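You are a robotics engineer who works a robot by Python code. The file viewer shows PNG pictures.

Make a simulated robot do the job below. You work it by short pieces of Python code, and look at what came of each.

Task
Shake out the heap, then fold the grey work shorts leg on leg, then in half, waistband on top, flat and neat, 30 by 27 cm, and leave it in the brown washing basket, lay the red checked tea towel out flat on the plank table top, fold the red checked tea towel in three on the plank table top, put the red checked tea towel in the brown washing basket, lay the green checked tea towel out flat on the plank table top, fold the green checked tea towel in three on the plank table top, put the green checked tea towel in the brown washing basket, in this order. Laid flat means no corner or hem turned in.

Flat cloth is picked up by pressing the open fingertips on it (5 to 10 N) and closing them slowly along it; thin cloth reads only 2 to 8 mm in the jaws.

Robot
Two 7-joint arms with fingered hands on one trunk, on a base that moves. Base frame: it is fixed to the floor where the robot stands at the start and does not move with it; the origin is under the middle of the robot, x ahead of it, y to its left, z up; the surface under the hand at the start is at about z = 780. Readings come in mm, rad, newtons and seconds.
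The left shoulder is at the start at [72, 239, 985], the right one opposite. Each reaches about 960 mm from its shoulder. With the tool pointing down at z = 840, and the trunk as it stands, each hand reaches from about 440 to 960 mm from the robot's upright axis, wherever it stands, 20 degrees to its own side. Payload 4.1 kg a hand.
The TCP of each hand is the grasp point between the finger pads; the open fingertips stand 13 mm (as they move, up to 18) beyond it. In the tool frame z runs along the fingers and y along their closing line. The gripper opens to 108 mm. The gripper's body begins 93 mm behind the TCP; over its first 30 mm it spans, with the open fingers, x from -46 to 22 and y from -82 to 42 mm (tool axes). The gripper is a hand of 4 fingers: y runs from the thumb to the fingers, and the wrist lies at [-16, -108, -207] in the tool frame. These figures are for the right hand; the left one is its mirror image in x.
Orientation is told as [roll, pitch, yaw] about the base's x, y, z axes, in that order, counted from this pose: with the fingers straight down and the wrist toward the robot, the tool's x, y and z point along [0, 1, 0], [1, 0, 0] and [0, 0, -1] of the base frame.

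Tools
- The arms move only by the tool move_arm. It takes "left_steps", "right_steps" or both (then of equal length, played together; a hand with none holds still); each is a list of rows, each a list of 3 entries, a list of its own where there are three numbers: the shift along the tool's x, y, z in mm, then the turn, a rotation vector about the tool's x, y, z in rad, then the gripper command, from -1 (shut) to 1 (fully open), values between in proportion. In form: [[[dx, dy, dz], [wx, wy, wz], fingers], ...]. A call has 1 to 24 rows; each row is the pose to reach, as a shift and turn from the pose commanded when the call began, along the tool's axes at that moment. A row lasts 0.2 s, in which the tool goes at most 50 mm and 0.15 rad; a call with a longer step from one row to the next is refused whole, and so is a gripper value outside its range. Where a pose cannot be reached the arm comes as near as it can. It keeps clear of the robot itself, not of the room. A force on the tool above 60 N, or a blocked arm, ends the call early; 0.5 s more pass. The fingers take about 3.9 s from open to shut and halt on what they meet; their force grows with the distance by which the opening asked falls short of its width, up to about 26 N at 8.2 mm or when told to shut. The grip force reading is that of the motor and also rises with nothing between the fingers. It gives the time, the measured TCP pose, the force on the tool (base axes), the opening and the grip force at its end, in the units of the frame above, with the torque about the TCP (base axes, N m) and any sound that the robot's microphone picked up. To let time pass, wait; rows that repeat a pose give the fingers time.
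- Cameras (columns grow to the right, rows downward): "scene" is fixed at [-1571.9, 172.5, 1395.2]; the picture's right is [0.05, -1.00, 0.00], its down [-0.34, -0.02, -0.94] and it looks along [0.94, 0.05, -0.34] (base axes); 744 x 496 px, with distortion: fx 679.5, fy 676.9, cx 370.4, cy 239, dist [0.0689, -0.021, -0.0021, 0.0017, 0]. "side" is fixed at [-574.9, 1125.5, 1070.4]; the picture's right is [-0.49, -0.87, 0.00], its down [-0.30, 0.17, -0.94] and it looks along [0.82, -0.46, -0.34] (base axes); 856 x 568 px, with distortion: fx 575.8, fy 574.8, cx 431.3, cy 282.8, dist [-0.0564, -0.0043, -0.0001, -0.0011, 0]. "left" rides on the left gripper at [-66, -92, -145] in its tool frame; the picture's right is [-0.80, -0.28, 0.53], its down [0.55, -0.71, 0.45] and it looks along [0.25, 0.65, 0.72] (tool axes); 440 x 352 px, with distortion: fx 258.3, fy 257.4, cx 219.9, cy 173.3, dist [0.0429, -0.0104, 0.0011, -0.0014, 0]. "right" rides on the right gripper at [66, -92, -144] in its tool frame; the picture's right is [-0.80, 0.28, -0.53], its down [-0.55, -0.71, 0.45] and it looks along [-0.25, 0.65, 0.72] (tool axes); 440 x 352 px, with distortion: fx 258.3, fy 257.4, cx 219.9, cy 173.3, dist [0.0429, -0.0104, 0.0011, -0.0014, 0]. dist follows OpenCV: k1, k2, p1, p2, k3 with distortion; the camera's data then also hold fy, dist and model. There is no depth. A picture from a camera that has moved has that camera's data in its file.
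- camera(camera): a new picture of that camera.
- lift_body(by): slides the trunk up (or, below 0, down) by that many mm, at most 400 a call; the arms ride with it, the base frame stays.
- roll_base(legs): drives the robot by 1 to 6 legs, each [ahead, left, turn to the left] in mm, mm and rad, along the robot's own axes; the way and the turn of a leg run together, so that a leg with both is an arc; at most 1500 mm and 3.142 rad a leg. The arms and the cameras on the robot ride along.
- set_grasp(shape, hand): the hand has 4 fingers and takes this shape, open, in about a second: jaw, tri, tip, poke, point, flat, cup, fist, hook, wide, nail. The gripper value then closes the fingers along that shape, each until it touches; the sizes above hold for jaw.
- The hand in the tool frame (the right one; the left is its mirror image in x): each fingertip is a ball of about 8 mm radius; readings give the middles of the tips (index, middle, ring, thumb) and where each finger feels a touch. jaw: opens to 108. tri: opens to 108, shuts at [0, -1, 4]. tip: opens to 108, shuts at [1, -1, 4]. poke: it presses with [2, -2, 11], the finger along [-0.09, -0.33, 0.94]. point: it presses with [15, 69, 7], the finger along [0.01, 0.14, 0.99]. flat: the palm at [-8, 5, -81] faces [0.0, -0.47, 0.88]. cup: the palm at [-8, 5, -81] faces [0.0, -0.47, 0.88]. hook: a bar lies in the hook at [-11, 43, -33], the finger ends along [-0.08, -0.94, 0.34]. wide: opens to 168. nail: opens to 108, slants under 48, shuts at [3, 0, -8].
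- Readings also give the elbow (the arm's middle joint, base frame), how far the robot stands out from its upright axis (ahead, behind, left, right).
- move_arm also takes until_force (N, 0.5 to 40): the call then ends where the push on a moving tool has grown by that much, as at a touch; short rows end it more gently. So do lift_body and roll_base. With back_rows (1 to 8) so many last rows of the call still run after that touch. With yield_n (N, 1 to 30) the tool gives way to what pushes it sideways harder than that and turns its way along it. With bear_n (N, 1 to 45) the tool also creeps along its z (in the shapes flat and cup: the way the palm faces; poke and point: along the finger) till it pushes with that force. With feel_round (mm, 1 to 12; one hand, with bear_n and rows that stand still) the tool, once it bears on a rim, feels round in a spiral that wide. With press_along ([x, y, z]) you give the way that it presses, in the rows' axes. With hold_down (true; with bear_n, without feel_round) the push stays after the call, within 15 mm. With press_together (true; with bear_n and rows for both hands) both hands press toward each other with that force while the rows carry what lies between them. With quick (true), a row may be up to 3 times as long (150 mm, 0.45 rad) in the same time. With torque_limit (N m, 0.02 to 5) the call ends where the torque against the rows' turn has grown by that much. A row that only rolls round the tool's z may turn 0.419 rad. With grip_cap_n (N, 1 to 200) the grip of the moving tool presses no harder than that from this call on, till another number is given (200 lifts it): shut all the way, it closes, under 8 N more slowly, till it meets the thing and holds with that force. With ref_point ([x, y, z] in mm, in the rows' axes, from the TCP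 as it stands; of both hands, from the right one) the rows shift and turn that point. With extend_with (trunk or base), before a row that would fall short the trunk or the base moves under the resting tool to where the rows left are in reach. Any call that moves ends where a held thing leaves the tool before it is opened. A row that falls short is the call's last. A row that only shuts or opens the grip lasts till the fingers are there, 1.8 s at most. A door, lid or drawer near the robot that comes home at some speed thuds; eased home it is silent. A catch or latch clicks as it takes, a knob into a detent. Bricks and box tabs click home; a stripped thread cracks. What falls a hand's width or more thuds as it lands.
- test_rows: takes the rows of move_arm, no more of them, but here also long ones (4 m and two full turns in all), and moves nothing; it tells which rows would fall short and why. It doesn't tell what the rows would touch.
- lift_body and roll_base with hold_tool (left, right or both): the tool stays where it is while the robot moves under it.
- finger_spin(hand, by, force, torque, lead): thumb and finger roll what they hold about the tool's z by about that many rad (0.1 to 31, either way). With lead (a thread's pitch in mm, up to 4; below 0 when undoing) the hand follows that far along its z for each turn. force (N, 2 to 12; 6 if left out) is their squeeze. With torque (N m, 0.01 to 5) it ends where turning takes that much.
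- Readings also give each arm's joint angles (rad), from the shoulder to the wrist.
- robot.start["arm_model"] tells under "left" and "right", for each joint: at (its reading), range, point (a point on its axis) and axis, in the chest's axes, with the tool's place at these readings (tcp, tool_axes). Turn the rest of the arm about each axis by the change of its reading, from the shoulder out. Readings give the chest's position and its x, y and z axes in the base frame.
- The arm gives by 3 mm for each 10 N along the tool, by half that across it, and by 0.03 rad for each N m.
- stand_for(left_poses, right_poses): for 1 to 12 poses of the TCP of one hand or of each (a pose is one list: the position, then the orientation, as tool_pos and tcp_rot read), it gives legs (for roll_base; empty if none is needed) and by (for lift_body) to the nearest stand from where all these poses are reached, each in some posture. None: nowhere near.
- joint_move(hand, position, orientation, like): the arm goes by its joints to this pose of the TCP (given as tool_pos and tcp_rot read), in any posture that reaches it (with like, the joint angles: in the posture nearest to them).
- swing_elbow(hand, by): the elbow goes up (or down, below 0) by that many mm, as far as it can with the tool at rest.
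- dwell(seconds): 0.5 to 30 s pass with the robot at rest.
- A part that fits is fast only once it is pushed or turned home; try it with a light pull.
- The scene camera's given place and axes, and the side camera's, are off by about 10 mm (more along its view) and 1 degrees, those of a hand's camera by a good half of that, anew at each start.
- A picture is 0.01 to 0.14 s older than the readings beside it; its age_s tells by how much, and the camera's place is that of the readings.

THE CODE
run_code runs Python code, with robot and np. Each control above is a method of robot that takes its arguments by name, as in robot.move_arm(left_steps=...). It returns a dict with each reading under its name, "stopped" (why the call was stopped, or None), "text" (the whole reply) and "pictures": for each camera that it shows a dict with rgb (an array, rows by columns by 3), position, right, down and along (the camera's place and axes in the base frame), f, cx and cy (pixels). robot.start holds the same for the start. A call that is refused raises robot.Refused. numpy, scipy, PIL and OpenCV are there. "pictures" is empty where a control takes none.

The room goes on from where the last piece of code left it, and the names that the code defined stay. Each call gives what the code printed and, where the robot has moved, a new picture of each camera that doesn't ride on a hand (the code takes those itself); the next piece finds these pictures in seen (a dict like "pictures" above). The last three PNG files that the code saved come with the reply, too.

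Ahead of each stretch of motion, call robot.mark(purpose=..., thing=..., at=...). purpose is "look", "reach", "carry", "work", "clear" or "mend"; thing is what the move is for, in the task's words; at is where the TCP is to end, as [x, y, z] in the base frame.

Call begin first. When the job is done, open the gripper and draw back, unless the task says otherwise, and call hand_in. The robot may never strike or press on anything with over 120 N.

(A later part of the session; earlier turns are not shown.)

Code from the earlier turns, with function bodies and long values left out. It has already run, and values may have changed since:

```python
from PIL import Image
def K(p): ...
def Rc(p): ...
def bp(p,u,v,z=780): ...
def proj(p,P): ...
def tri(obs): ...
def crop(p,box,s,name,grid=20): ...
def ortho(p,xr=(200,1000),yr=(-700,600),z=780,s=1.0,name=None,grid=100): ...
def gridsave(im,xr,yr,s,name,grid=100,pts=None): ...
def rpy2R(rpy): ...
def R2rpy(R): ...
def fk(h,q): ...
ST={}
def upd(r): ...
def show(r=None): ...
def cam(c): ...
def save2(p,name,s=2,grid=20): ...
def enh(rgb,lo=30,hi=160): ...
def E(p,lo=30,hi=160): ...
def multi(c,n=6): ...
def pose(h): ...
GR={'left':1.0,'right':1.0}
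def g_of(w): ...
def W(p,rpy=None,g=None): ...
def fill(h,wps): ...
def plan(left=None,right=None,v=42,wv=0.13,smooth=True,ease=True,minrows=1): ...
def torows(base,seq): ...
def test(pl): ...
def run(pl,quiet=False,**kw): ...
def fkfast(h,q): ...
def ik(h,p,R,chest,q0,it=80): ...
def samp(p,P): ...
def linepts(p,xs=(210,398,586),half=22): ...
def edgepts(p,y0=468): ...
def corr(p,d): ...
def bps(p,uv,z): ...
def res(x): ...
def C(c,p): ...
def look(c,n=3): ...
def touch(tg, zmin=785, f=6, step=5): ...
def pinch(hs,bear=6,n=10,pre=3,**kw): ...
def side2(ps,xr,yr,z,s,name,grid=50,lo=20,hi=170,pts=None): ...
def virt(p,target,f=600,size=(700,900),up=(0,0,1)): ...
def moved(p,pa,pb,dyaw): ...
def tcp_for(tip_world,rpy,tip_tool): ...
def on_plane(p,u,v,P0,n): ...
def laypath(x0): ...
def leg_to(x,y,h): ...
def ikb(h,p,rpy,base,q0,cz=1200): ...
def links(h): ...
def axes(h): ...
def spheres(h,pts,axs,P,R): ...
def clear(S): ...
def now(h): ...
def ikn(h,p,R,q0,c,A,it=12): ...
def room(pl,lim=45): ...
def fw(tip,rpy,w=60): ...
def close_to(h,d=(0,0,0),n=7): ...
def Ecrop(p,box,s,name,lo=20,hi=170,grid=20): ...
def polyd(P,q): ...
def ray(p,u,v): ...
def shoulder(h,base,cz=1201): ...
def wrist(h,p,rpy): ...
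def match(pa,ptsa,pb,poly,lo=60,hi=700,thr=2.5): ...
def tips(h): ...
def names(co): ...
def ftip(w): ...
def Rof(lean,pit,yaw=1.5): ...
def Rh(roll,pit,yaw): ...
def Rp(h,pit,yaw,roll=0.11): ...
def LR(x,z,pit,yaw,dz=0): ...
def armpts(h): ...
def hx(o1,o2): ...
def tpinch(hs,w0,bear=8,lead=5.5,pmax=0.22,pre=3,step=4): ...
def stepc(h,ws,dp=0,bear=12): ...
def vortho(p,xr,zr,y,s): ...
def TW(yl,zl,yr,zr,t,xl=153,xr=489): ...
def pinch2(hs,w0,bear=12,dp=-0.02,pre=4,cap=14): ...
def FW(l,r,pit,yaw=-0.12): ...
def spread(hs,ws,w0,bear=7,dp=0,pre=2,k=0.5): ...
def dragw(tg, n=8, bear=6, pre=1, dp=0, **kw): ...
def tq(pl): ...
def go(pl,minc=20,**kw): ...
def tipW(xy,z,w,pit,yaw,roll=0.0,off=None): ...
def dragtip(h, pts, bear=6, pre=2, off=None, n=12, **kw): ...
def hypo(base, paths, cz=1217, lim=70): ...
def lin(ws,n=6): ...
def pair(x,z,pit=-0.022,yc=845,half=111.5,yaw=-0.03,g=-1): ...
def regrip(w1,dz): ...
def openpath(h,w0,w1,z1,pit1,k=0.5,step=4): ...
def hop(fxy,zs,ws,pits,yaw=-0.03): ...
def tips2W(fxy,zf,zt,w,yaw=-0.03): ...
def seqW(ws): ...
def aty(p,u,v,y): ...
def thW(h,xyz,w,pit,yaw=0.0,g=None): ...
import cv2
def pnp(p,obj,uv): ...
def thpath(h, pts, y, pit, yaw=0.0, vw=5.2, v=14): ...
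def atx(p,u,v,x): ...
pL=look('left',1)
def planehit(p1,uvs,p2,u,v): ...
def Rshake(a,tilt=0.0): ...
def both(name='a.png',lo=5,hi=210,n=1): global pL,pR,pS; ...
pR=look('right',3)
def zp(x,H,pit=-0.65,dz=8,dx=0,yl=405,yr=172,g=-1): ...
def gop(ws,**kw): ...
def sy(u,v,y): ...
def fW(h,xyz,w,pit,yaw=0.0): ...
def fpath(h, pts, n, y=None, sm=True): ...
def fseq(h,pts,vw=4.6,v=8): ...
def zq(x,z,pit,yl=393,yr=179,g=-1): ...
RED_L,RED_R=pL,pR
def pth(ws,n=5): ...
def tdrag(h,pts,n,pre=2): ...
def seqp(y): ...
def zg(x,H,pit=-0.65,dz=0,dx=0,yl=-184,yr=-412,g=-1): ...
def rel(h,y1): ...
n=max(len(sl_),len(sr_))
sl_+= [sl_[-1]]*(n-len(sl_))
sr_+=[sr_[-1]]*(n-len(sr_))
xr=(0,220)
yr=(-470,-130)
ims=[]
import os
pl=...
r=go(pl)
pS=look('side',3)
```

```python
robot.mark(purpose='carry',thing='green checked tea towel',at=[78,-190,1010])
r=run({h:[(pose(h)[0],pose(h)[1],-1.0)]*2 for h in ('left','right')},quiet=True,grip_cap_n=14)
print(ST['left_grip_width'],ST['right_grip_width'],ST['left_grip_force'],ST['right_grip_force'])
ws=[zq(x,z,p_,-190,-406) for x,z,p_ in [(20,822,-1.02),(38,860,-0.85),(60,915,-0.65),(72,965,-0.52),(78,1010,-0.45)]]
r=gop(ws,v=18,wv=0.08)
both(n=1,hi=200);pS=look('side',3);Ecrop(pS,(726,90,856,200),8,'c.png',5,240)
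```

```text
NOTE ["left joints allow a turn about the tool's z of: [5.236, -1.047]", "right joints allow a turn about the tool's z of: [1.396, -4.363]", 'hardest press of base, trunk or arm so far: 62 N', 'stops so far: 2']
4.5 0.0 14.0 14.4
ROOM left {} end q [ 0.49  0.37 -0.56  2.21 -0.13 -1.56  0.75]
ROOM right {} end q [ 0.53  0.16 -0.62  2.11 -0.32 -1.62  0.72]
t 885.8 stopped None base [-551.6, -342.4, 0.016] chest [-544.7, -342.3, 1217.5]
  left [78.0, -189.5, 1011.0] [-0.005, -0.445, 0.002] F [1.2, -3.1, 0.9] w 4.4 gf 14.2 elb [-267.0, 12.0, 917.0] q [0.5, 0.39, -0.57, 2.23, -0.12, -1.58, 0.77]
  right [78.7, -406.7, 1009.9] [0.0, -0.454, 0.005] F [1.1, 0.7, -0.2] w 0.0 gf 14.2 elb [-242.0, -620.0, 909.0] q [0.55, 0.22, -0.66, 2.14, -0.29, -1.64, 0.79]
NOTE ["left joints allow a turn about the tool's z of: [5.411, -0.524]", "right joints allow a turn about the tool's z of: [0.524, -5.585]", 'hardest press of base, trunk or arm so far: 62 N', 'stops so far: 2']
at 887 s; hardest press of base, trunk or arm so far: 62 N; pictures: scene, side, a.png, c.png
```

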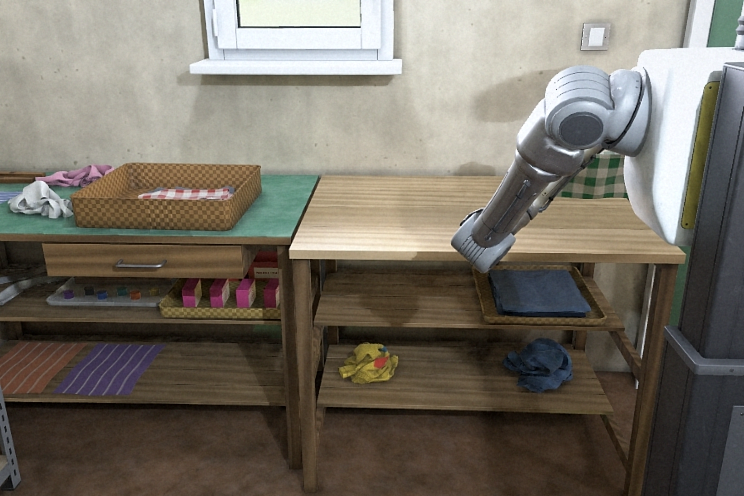

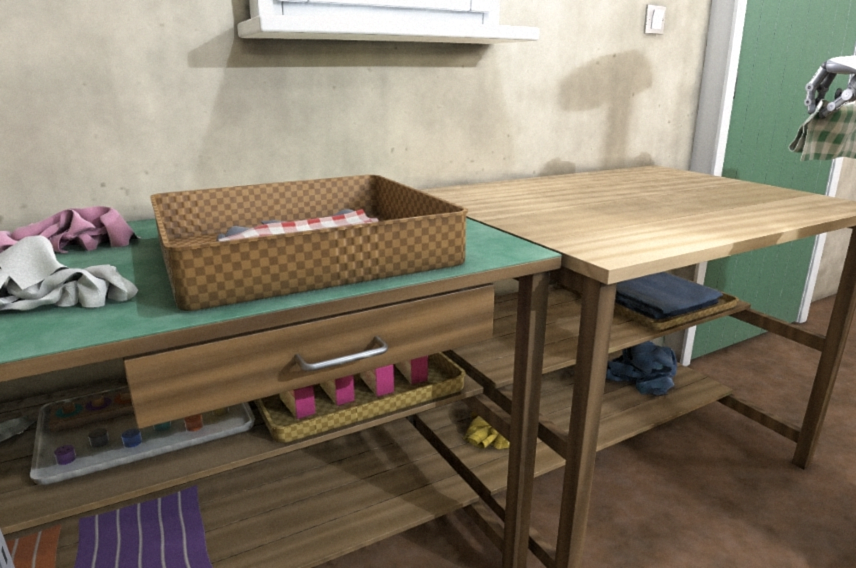

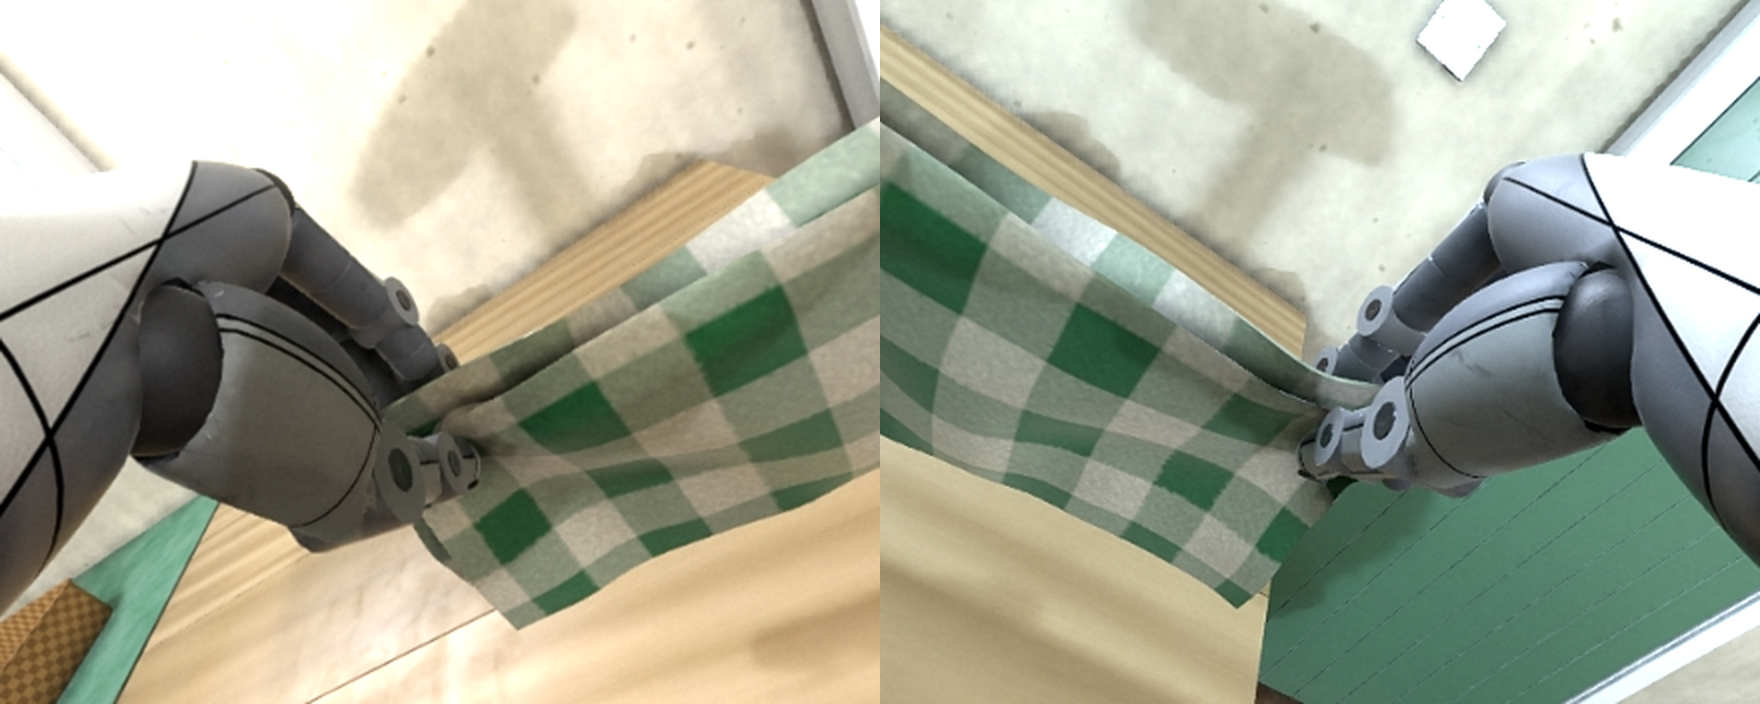

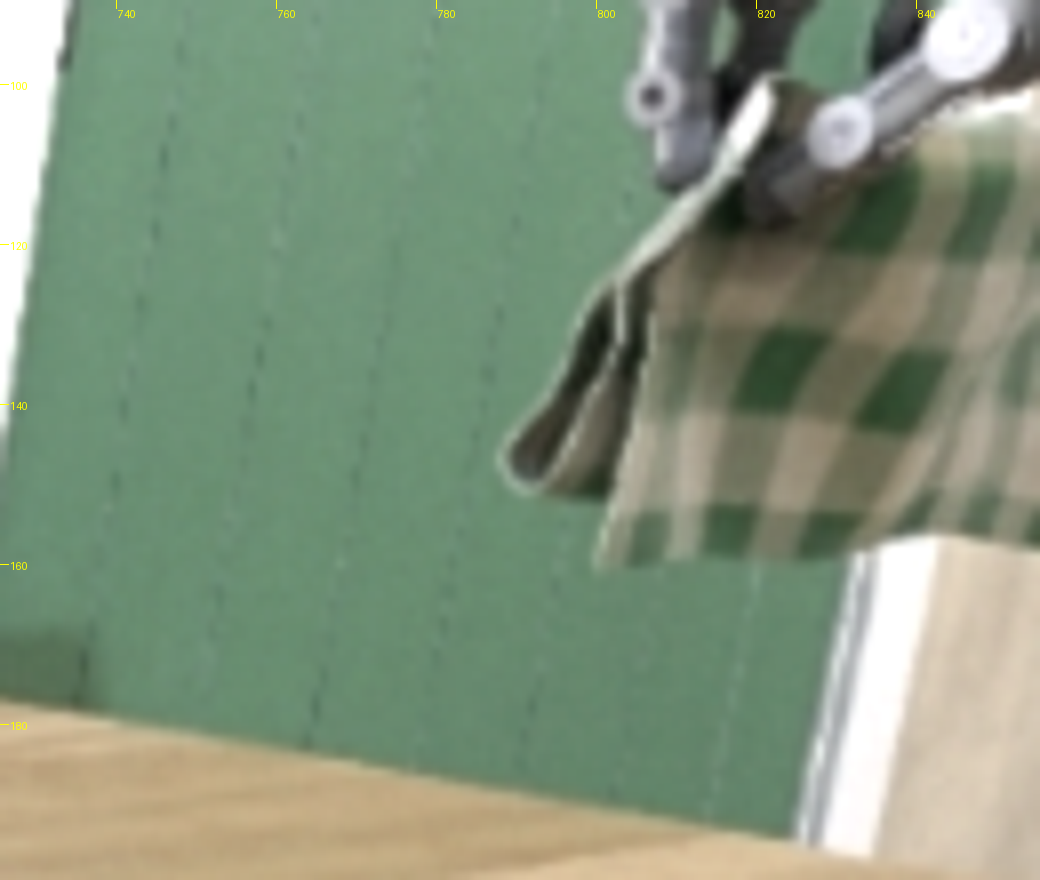

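```python
ws=[pair(320,1010,-0.45,748,108,0.15),pair(385,1000,-0.36,810,108,0.04),pair(420,950,-0.3,843,108),pair(385,905,-0.27,843,108),pair(337,846,-0.21,843,108),pair(300,865,-0.16,843,108)]
hypo((-300,620,0.15),{h:pth([w[k] for w in ws]) for k,h in enumerate(('left','right'))},lim=70)
print(leg_to(-300,620,0.15))
# height of the red towel's top from the two earlier hand pictures
for a,b in [((703,290),(990,256)),((727,357),(1029,327)),((803,357),(1051,348))]: pass
for m,(x,y) in {'far':(410,875),'mid':(380,875),'near':(336,875),'hem':(313,875)}.items():
    best=None
    for z in np.arange(800,846,1.):
        g=np.array([[x+i,y+j,z] for i in np.arange(-14,15,2.) for j in np.arange(-30,31,2.)]);v=[]
        for p in (RED_L,RED_R):
            uv=proj(p,g).astype(np.float32);im=p['rgb'].astype(np.float32);v.append(cv2.remap(im[...,0]-im[...,1],uv[:,:1],uv[:,1:],cv2.INTER_LINEAR).ravel())
        c=np.corrcoef(*v)[0,1]
        if best is None or c>best[0]: best=(round(c,3),z)
    print(m,best)
```

```text
(-300, 620, 0.15) left {} elbow y 1006.0 1076.0 q [ 0.35  0.58 -0.44  1.99  0.32 -1.27  0.55]
(-300, 620, 0.15) right {'table': (44, 'elbow', 0), 'bk_near': (48, 'fore', 19), 'bk_right': (48, 'fore', 17)} elbow y 385.0 483.0 q [ 0.51 -0.03 -0.79  1.71 -0.37 -1.67  1.02]
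[330.8, 938.9, 0.134]
far (np.float64(0.976), np.float64(814.0))
mid (np.float64(0.991), np.float64(803.0))
near (np.float64(0.857), np.float64(808.0))
hem (np.float64(0.881), np.float64(812.0))
at 887 s; hardest press of base, trunk or arm so far: 62 N; pictures: none, as the robot has not moved
```

```python
robot.mark(purpose='carry',thing='green checked tea towel',at=[305,855,1010])
r=upd(robot.roll_base(legs=[leg_to(-312,620,0.15)]));show()
both(n=1,hi=200);Ecrop(pS,(130,60,560,320),3,'b.png',5,220)
```

```text
t 892.4 stopped None base [-314.1, 611.7, 0.16] chest [-312.0, 612.1, 1217.5]
  left [282.1, 852.7, 1010.4] [-0.005, -0.445, 0.147] F [1.0, -1.3, 0.2] w 4.4 gf 14.0 elb [-89.0, 1003.0, 917.0] q [0.5, 0.39, -0.57, 2.23, -0.12, -1.58, 0.77]
  right [314.1, 638.3, 1009.9] [0.0, -0.454, 0.148] F [0.3, -0.7, 0.3] w 0.0 gf 14.2 elb [27.0, 381.0, 909.0] q [0.55, 0.22, -0.66, 2.14, -0.29, -1.64, 0.79]
at 893 s; hardest press of base, trunk or arm so far: 62 N; pictures: scene, side, a.png, b.png
```

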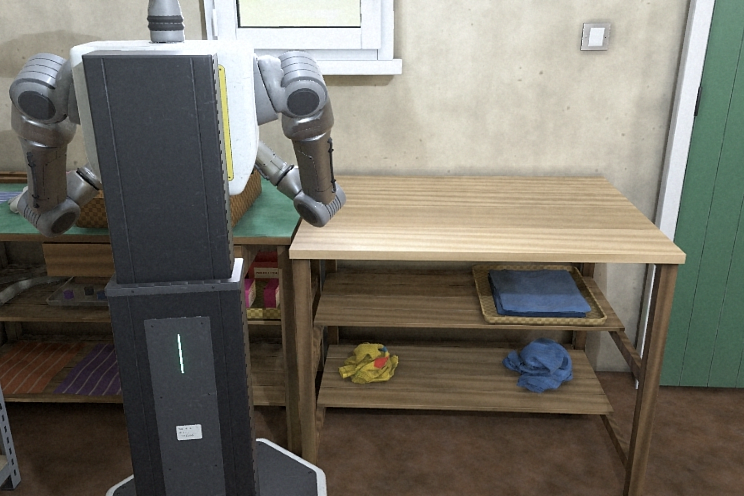

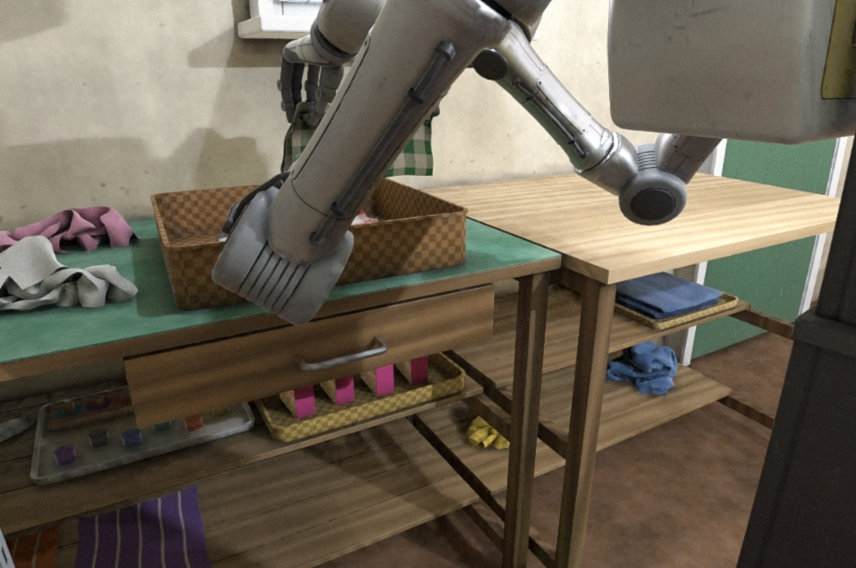

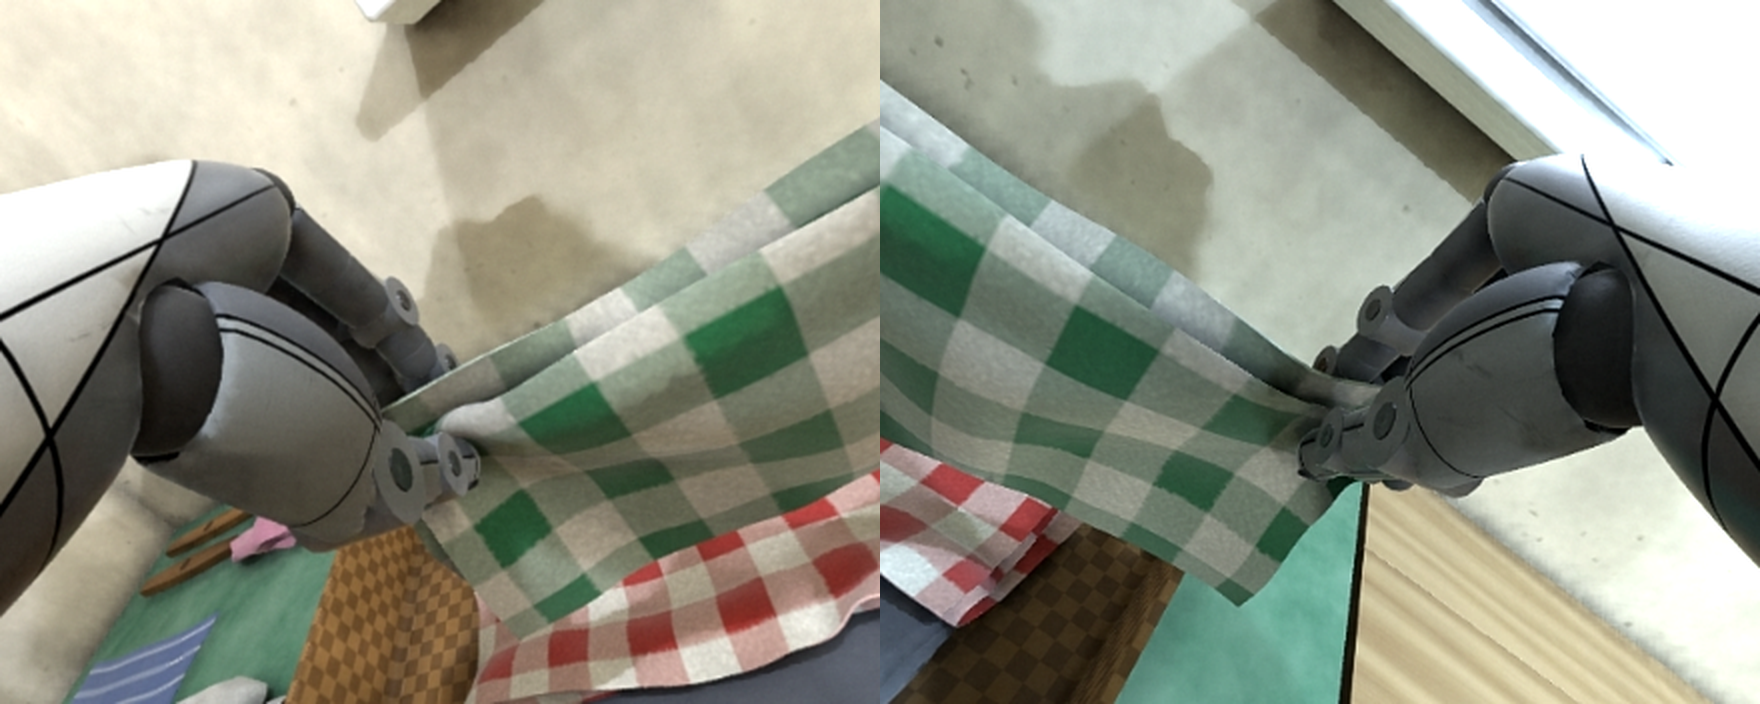

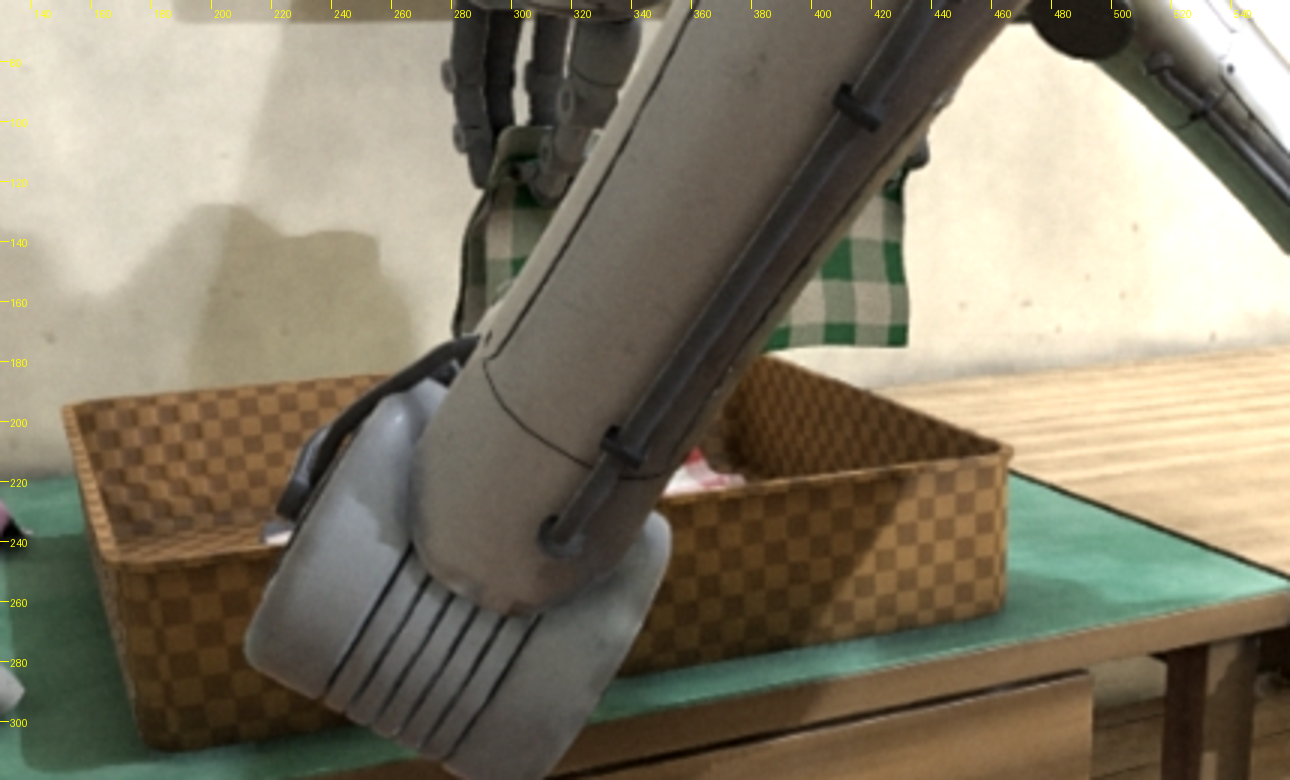

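```python
robot.mark(purpose='carry',thing='green checked tea towel',at=[341,951,840])
ws=[pair(370,1000,-0.38,805,108,0.05),pair(422,970,-0.32,843,108),pair(424,940,-0.3,843,108)]
r=gop(ws,v=22,wv=0.08)
both(n=1,hi=190);Ecrop(pS,(130,100,480,300),4,'b.png',5,200)
```

```text
ROOM left {} end q [ 0.67  0.51 -0.44  1.63  0.37 -1.11  0.49]
ROOM right {} end q [ 0.79  0.02 -0.65  1.43 -0.28 -1.49  1.02]
t 895.6 stopped None base [-314.1, 611.7, 0.16] chest [-310.8, 613.2, 1218.0]
  left [427.3, 951.5, 939.8] [-0.003, -0.3, -0.028] F [-0.9, -0.2, 2.8] w 4.4 gf 14.0 elb [-45.0, 1046.0, 975.0] q [0.66, 0.51, -0.44, 1.65, 0.36, -1.12, 0.49]
  right [420.4, 735.9, 940.0] [-0.002, -0.298, -0.026] F [-0.6, 0.5, 0.2] w 0.0 gf 13.7 elb [115.0, 434.0, 999.0] q [0.9, 0.21, -0.9, 1.51, -0.06, -1.54, 1.25]
NOTE ["left joints allow a turn about the tool's z of: [2.094, -0.524]", "right joints allow a turn about the tool's z of: [0.873, -2.793]", 'hardest press of base, trunk or arm so far: 62 N', 'stops so far: 2']
at 896 s; hardest press of base, trunk or arm so far: 62 N; pictures: scene, side, a.png, b.png
```

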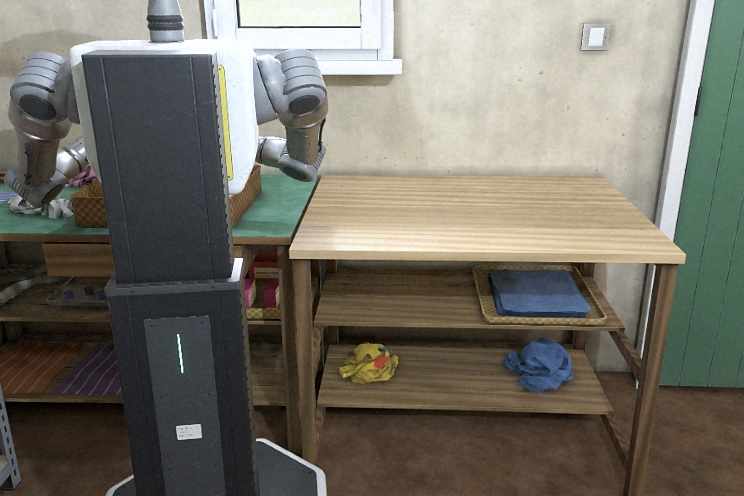

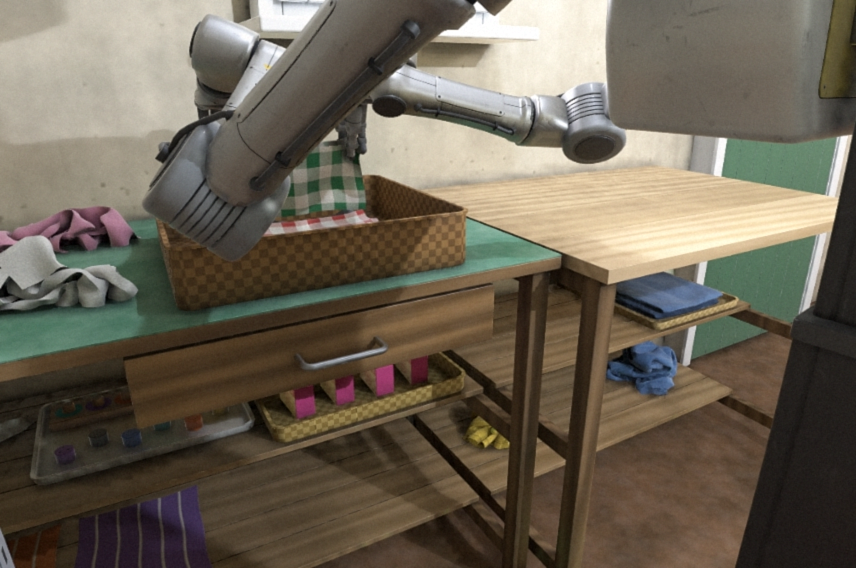

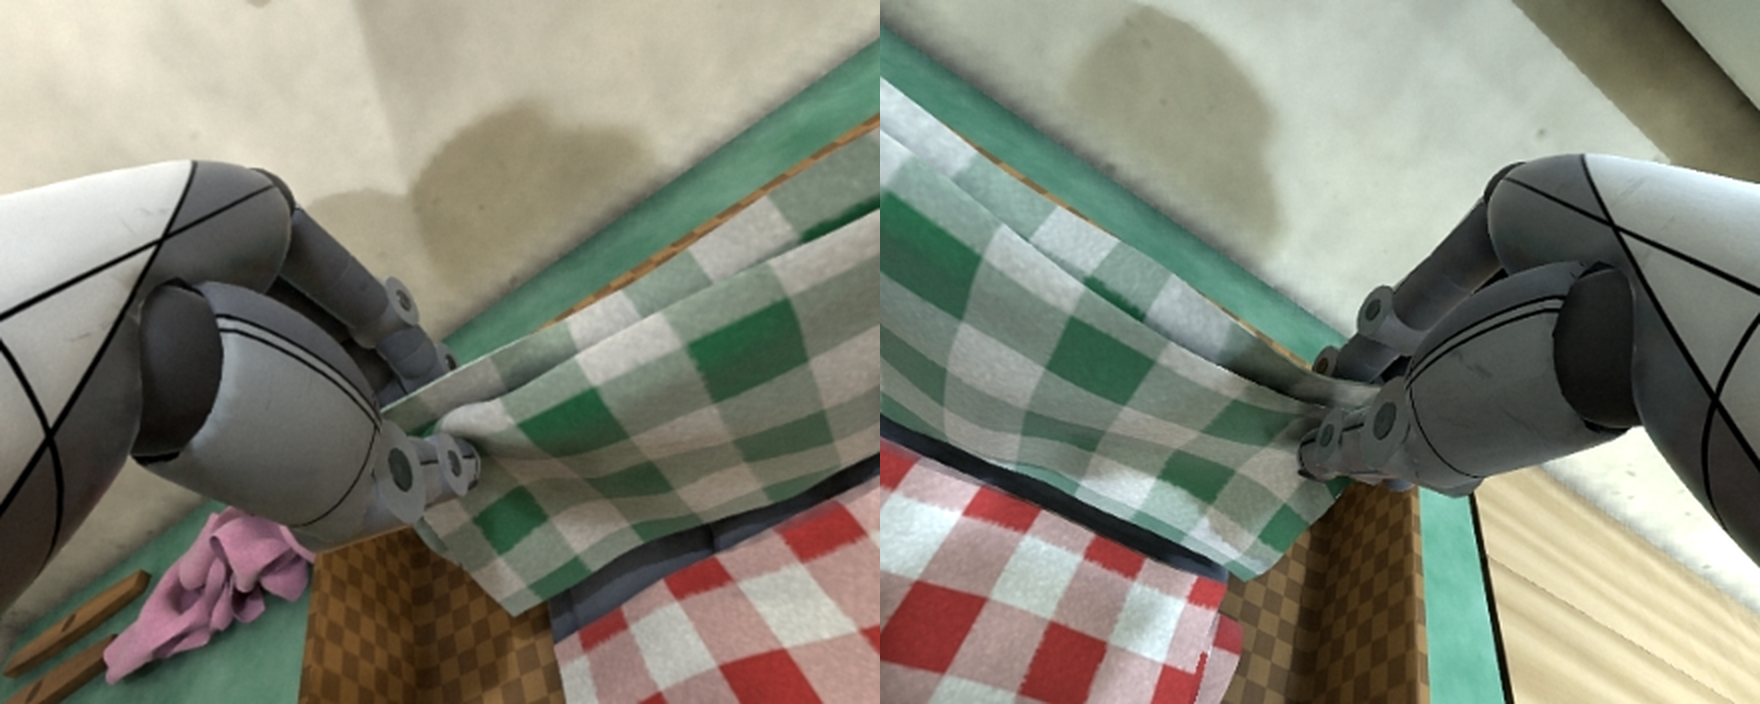

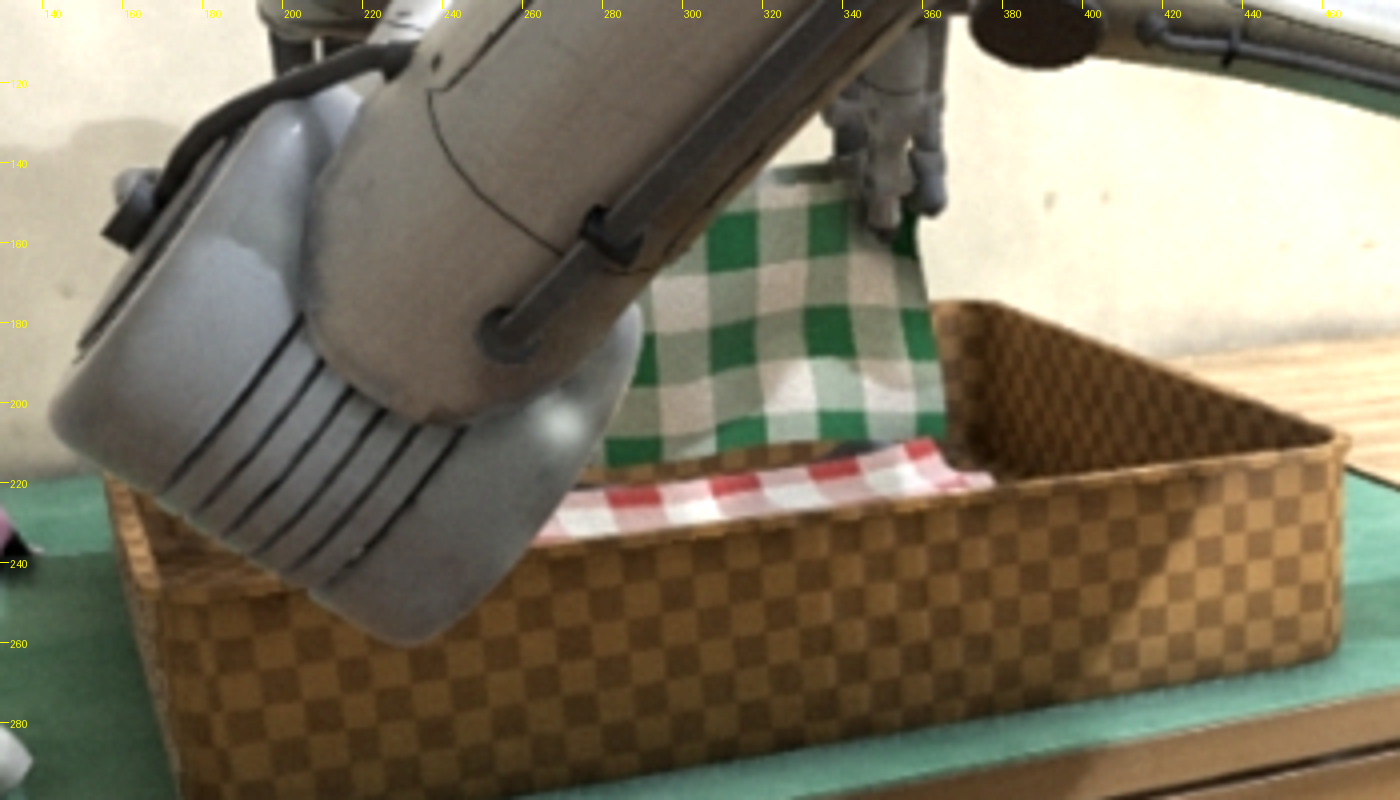

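```python
ws=[pair(413,925,-0.29,844,108),pair(389,913,-0.27,844,108),pair(365,894,-0.25,844,108),pair(348,868,-0.23,844,108),pair(338,841,-0.21,844,108)]
r=gop(ws,v=11,minc=15)
both(n=1,hi=190);Ecrop(pS,(130,100,480,300),4,'b.png',5,200)
```

```text
ROOM left {} end q [ 0.42  0.52 -0.46  1.77  0.3  -1.1   0.5 ]
ROOM right {'bk_near': (44, 'fore', 13), 'bk_right': (44, 'fore', 13)} end q [ 0.71  0.18 -1.    1.59 -0.14 -1.57  1.34]
t 900.5 stopped None base [-314.1, 611.7, 0.16] chest [-311.6, 613.1, 1217.5]
  left [341.5, 951.6, 840.6] [-0.002, -0.213, -0.035] F [2.7, -3.1, 3.3] w 4.4 gf 14.0 elb [-126.0, 1052.0, 923.0] q [0.42, 0.52, -0.46, 1.78, 0.3, -1.1, 0.5]
  right [334.9, 736.0, 840.9] [0.0, -0.216, -0.031] F [-1.3, -0.7, 0.3] w 0.0 gf 13.9 elb [60.0, 420.0, 937.0] q [0.7, 0.18, -1.0, 1.6, -0.16, -1.58, 1.33]
NOTE ["left joints allow a turn about the tool's z of: [3.665, -0.524]", "right joints allow a turn about the tool's z of: [0.873, -4.538]", 'hardest press of base, trunk or arm so far: 62 N', 'stops so far: 2']
at 901 s; hardest press of base, trunk or arm so far: 62 N; pictures: scene, side, a.png, b.png
```

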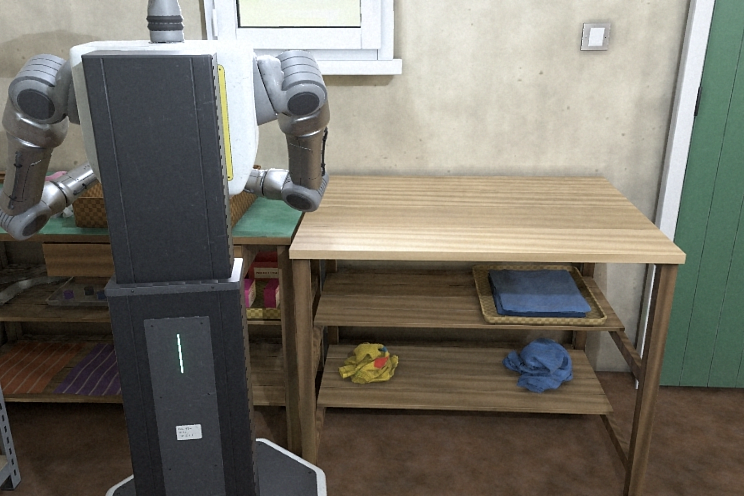

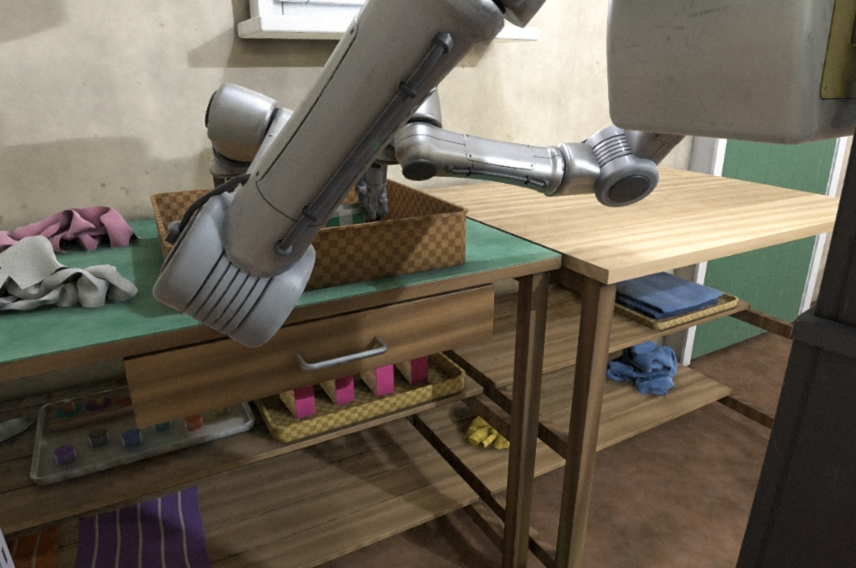

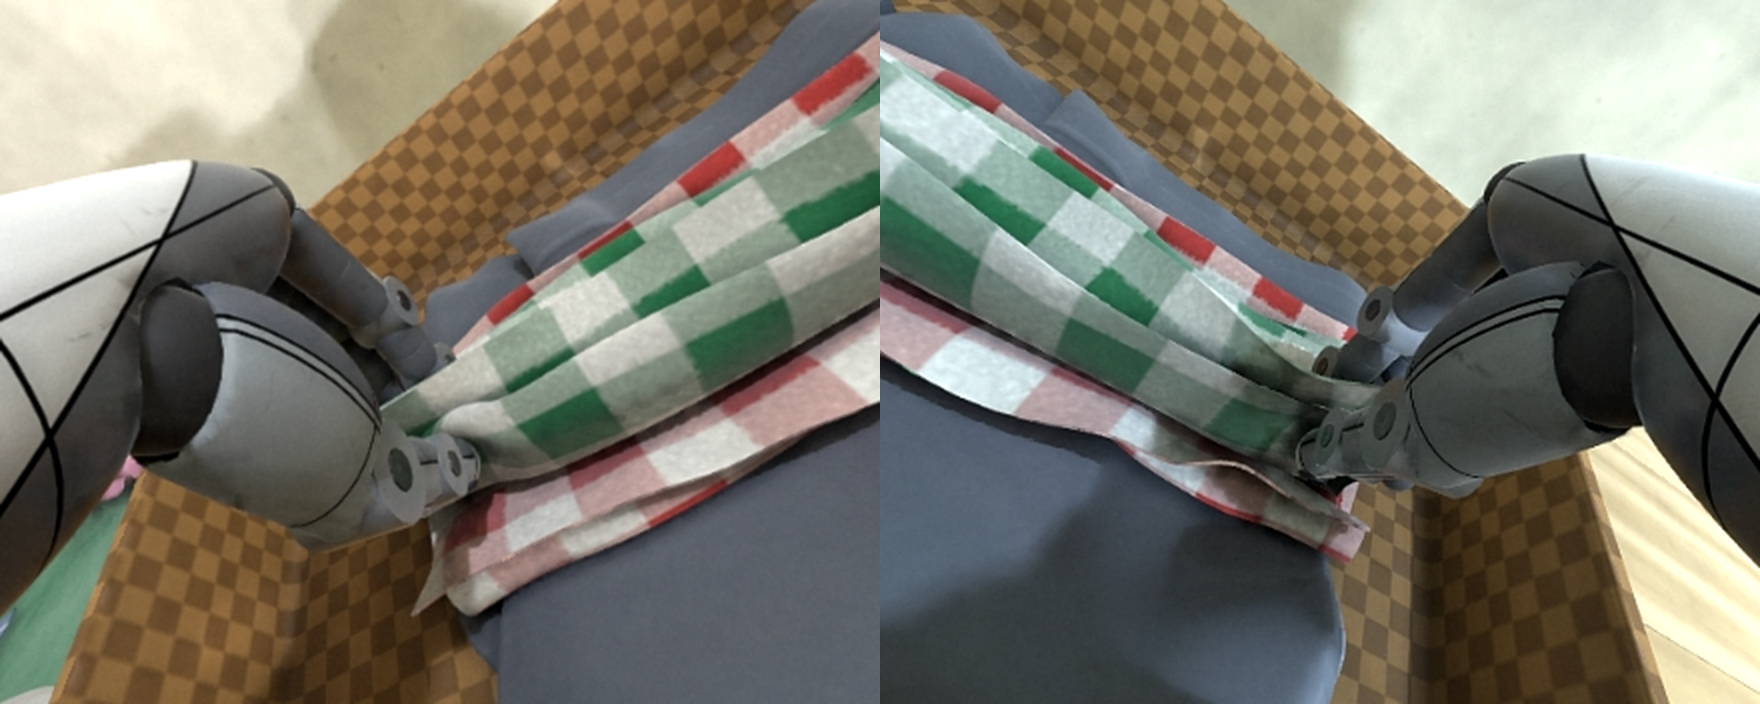

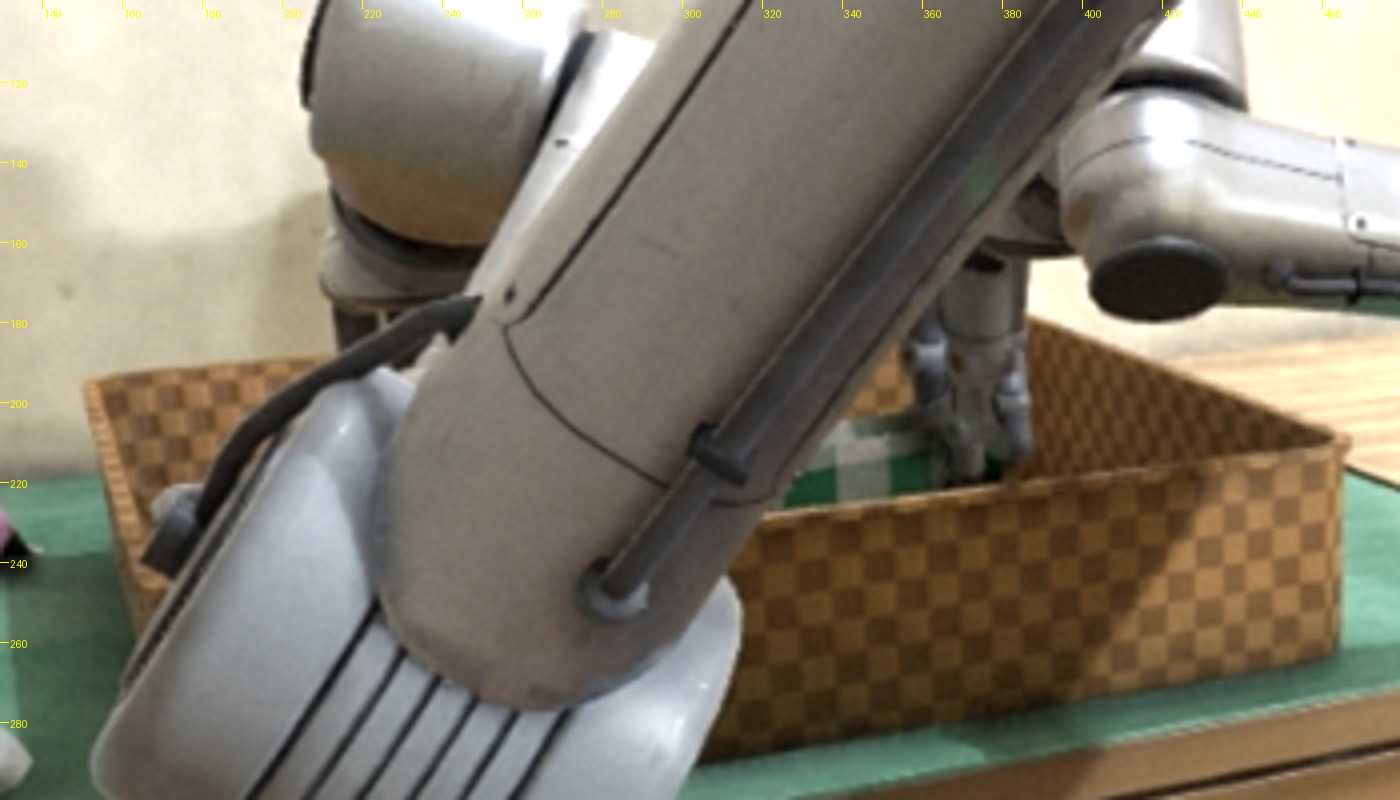

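```python
pL=look('left',3);pR=look('right',3)
Ecrop(pL,(220,30,440,240),5,'a.png',5,190);Ecrop(pR,(0,20,220,230),5,'b.png',5,190)
for a,b in [((338,111),(94,97)),((376,88),(119,117.5)),((383.5,129),(57.5,112.5))]: X,e=tri([(pL,*a),(pR,*b)]);print(X.round(0),np.round(e,1))
print(tips('left'),tips('right'))
```

```text
[364. 850. 843.] [1.5 1.5]
[354. 830. 848.] [2.2 2.2]
[319. 849. 855.] [0.5 0.5]
[[350.78756998 943.36077121 837.97966554]
 [353.77903313 961.16776124 838.8641169 ]
 [347.14504676 979.31598221 839.81401187]
 [335.15411659 951.01770556 837.18815343]] [[341.87464696 746.48886007 835.80607084]
 [342.79256823 727.05106995 836.34434222]
 [334.91171739 708.78656181 840.26861696]
 [327.65766516 737.12501695 834.38978319]]
at 901 s; hardest press of base, trunk or arm so far: 62 N; pictures: a.png, b.png
```

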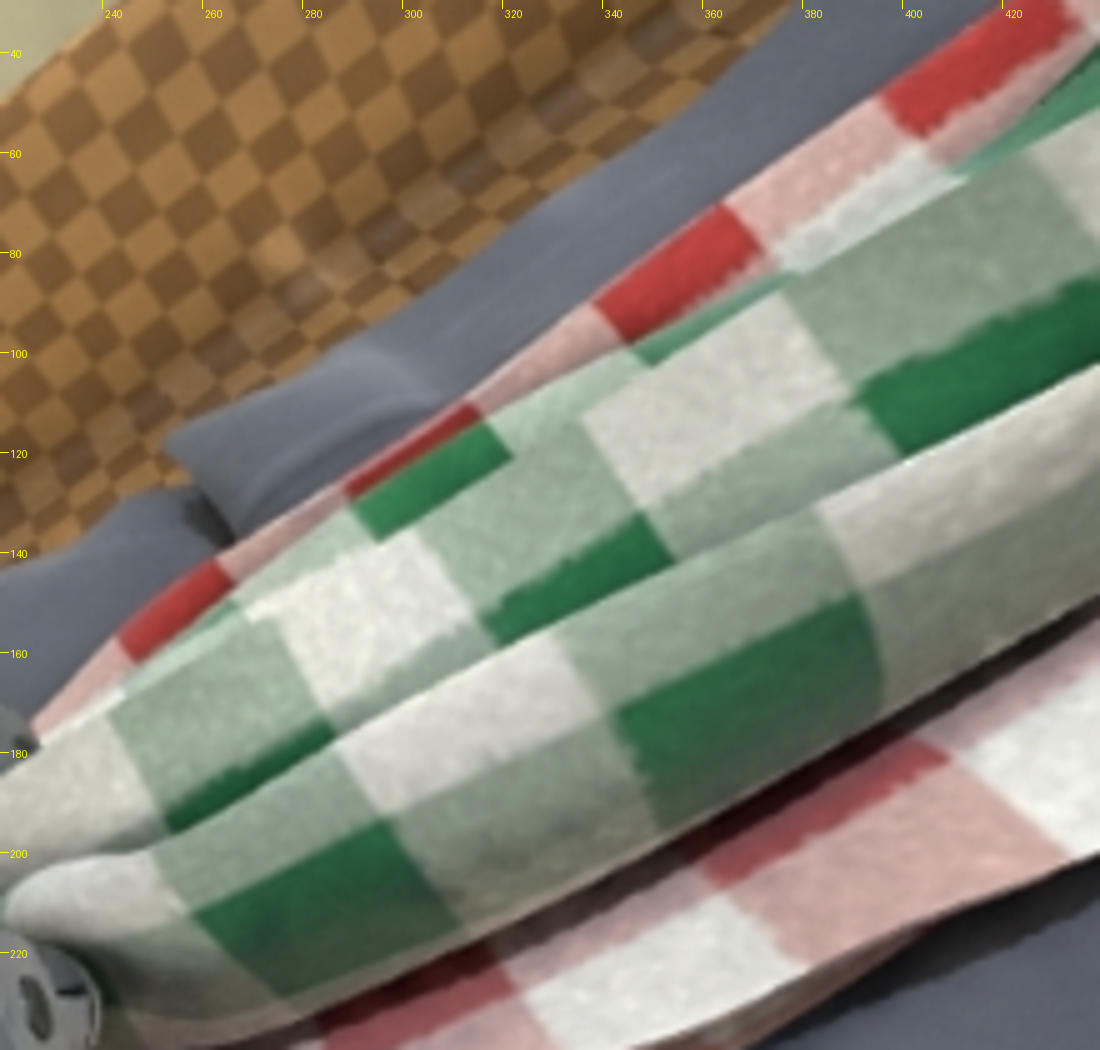

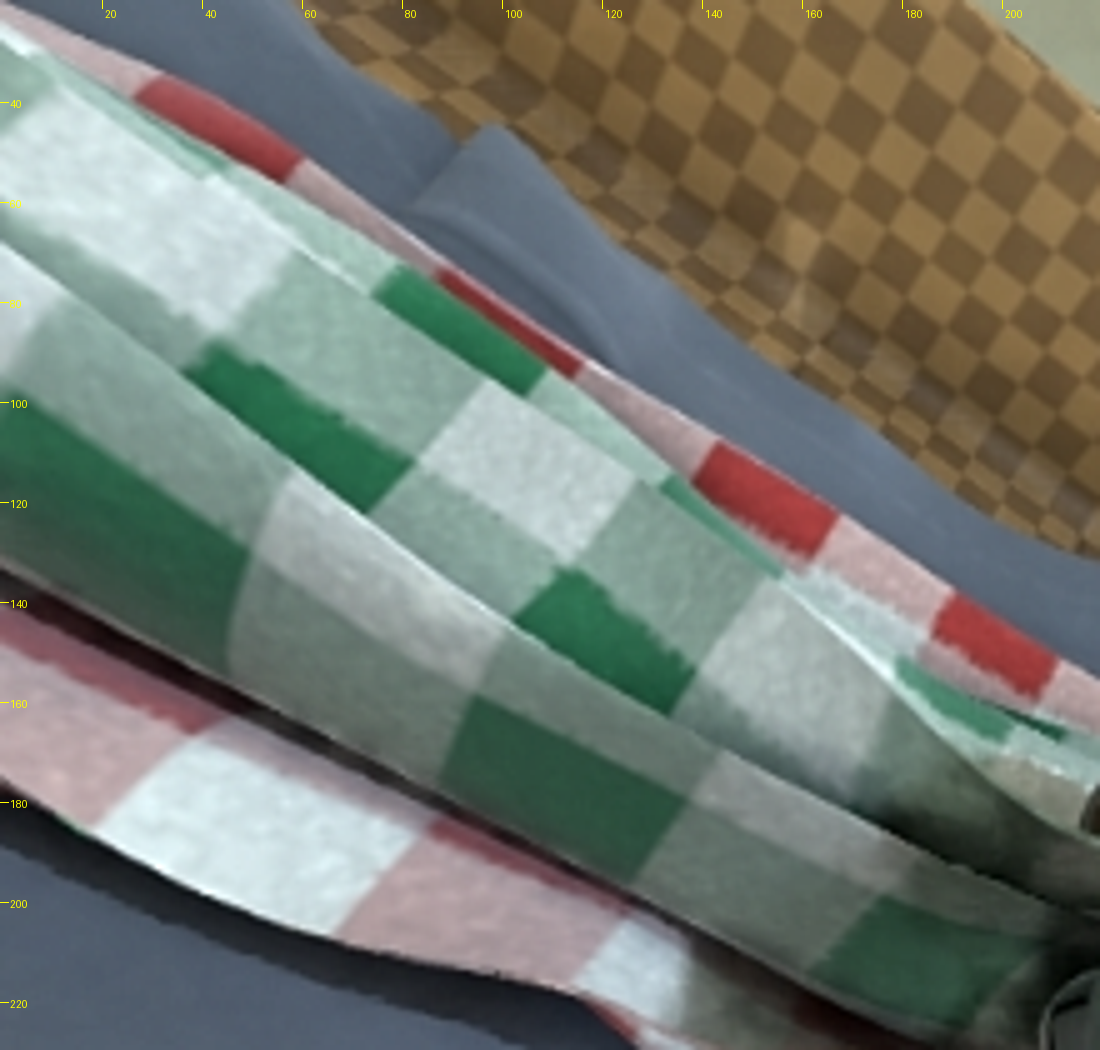

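```python
robot.mark(purpose='carry',thing='green checked tea towel',at=[326,953,837])
ws=[pair(330,840,-0.26,844,109),pair(322,837,-0.3,844,110)]
r=gop(ws,v=5,wv=0.03,minc=14)
both(n=2,hi=190)
```

```text
ROOM left {} end q [ 0.33  0.52 -0.44  1.83  0.21 -1.    0.51]
ROOM right {'bk_near': (41, 'wrist', 3), 'bk_right': (43, 'fore', 0)} end q [ 0.66  0.19 -1.05  1.62 -0.27 -1.57  1.38]
t 902.1 stopped None base [-314.1, 611.7, 0.16] chest [-311.9, 613.1, 1217.6]
  left [324.9, 954.3, 837.6] [0.003, -0.295, -0.028] F [3.0, 0.7, 0.3] w 4.4 gf 13.6 elb [-157.0, 1050.0, 908.0] q [0.34, 0.52, -0.44, 1.84, 0.2, -1.02, 0.52]
  right [318.5, 734.7, 836.9] [0.002, -0.293, -0.033] F [1.0, -0.4, 0.7] w 0.0 gf 14.0 elb [50.0, 411.0, 927.0] q [0.67, 0.19, -1.06, 1.63, -0.26, -1.58, 1.39]
NOTE ["left joints allow a turn about the tool's z of: [4.014, -0.524]", "right joints allow a turn about the tool's z of: [0.873, -4.887]", 'hardest press of base, trunk or arm so far: 62 N', 'stops so far: 2']
at 902 s; hardest press of base, trunk or arm so far: 62 N; pictures: scene, side, a.png
```

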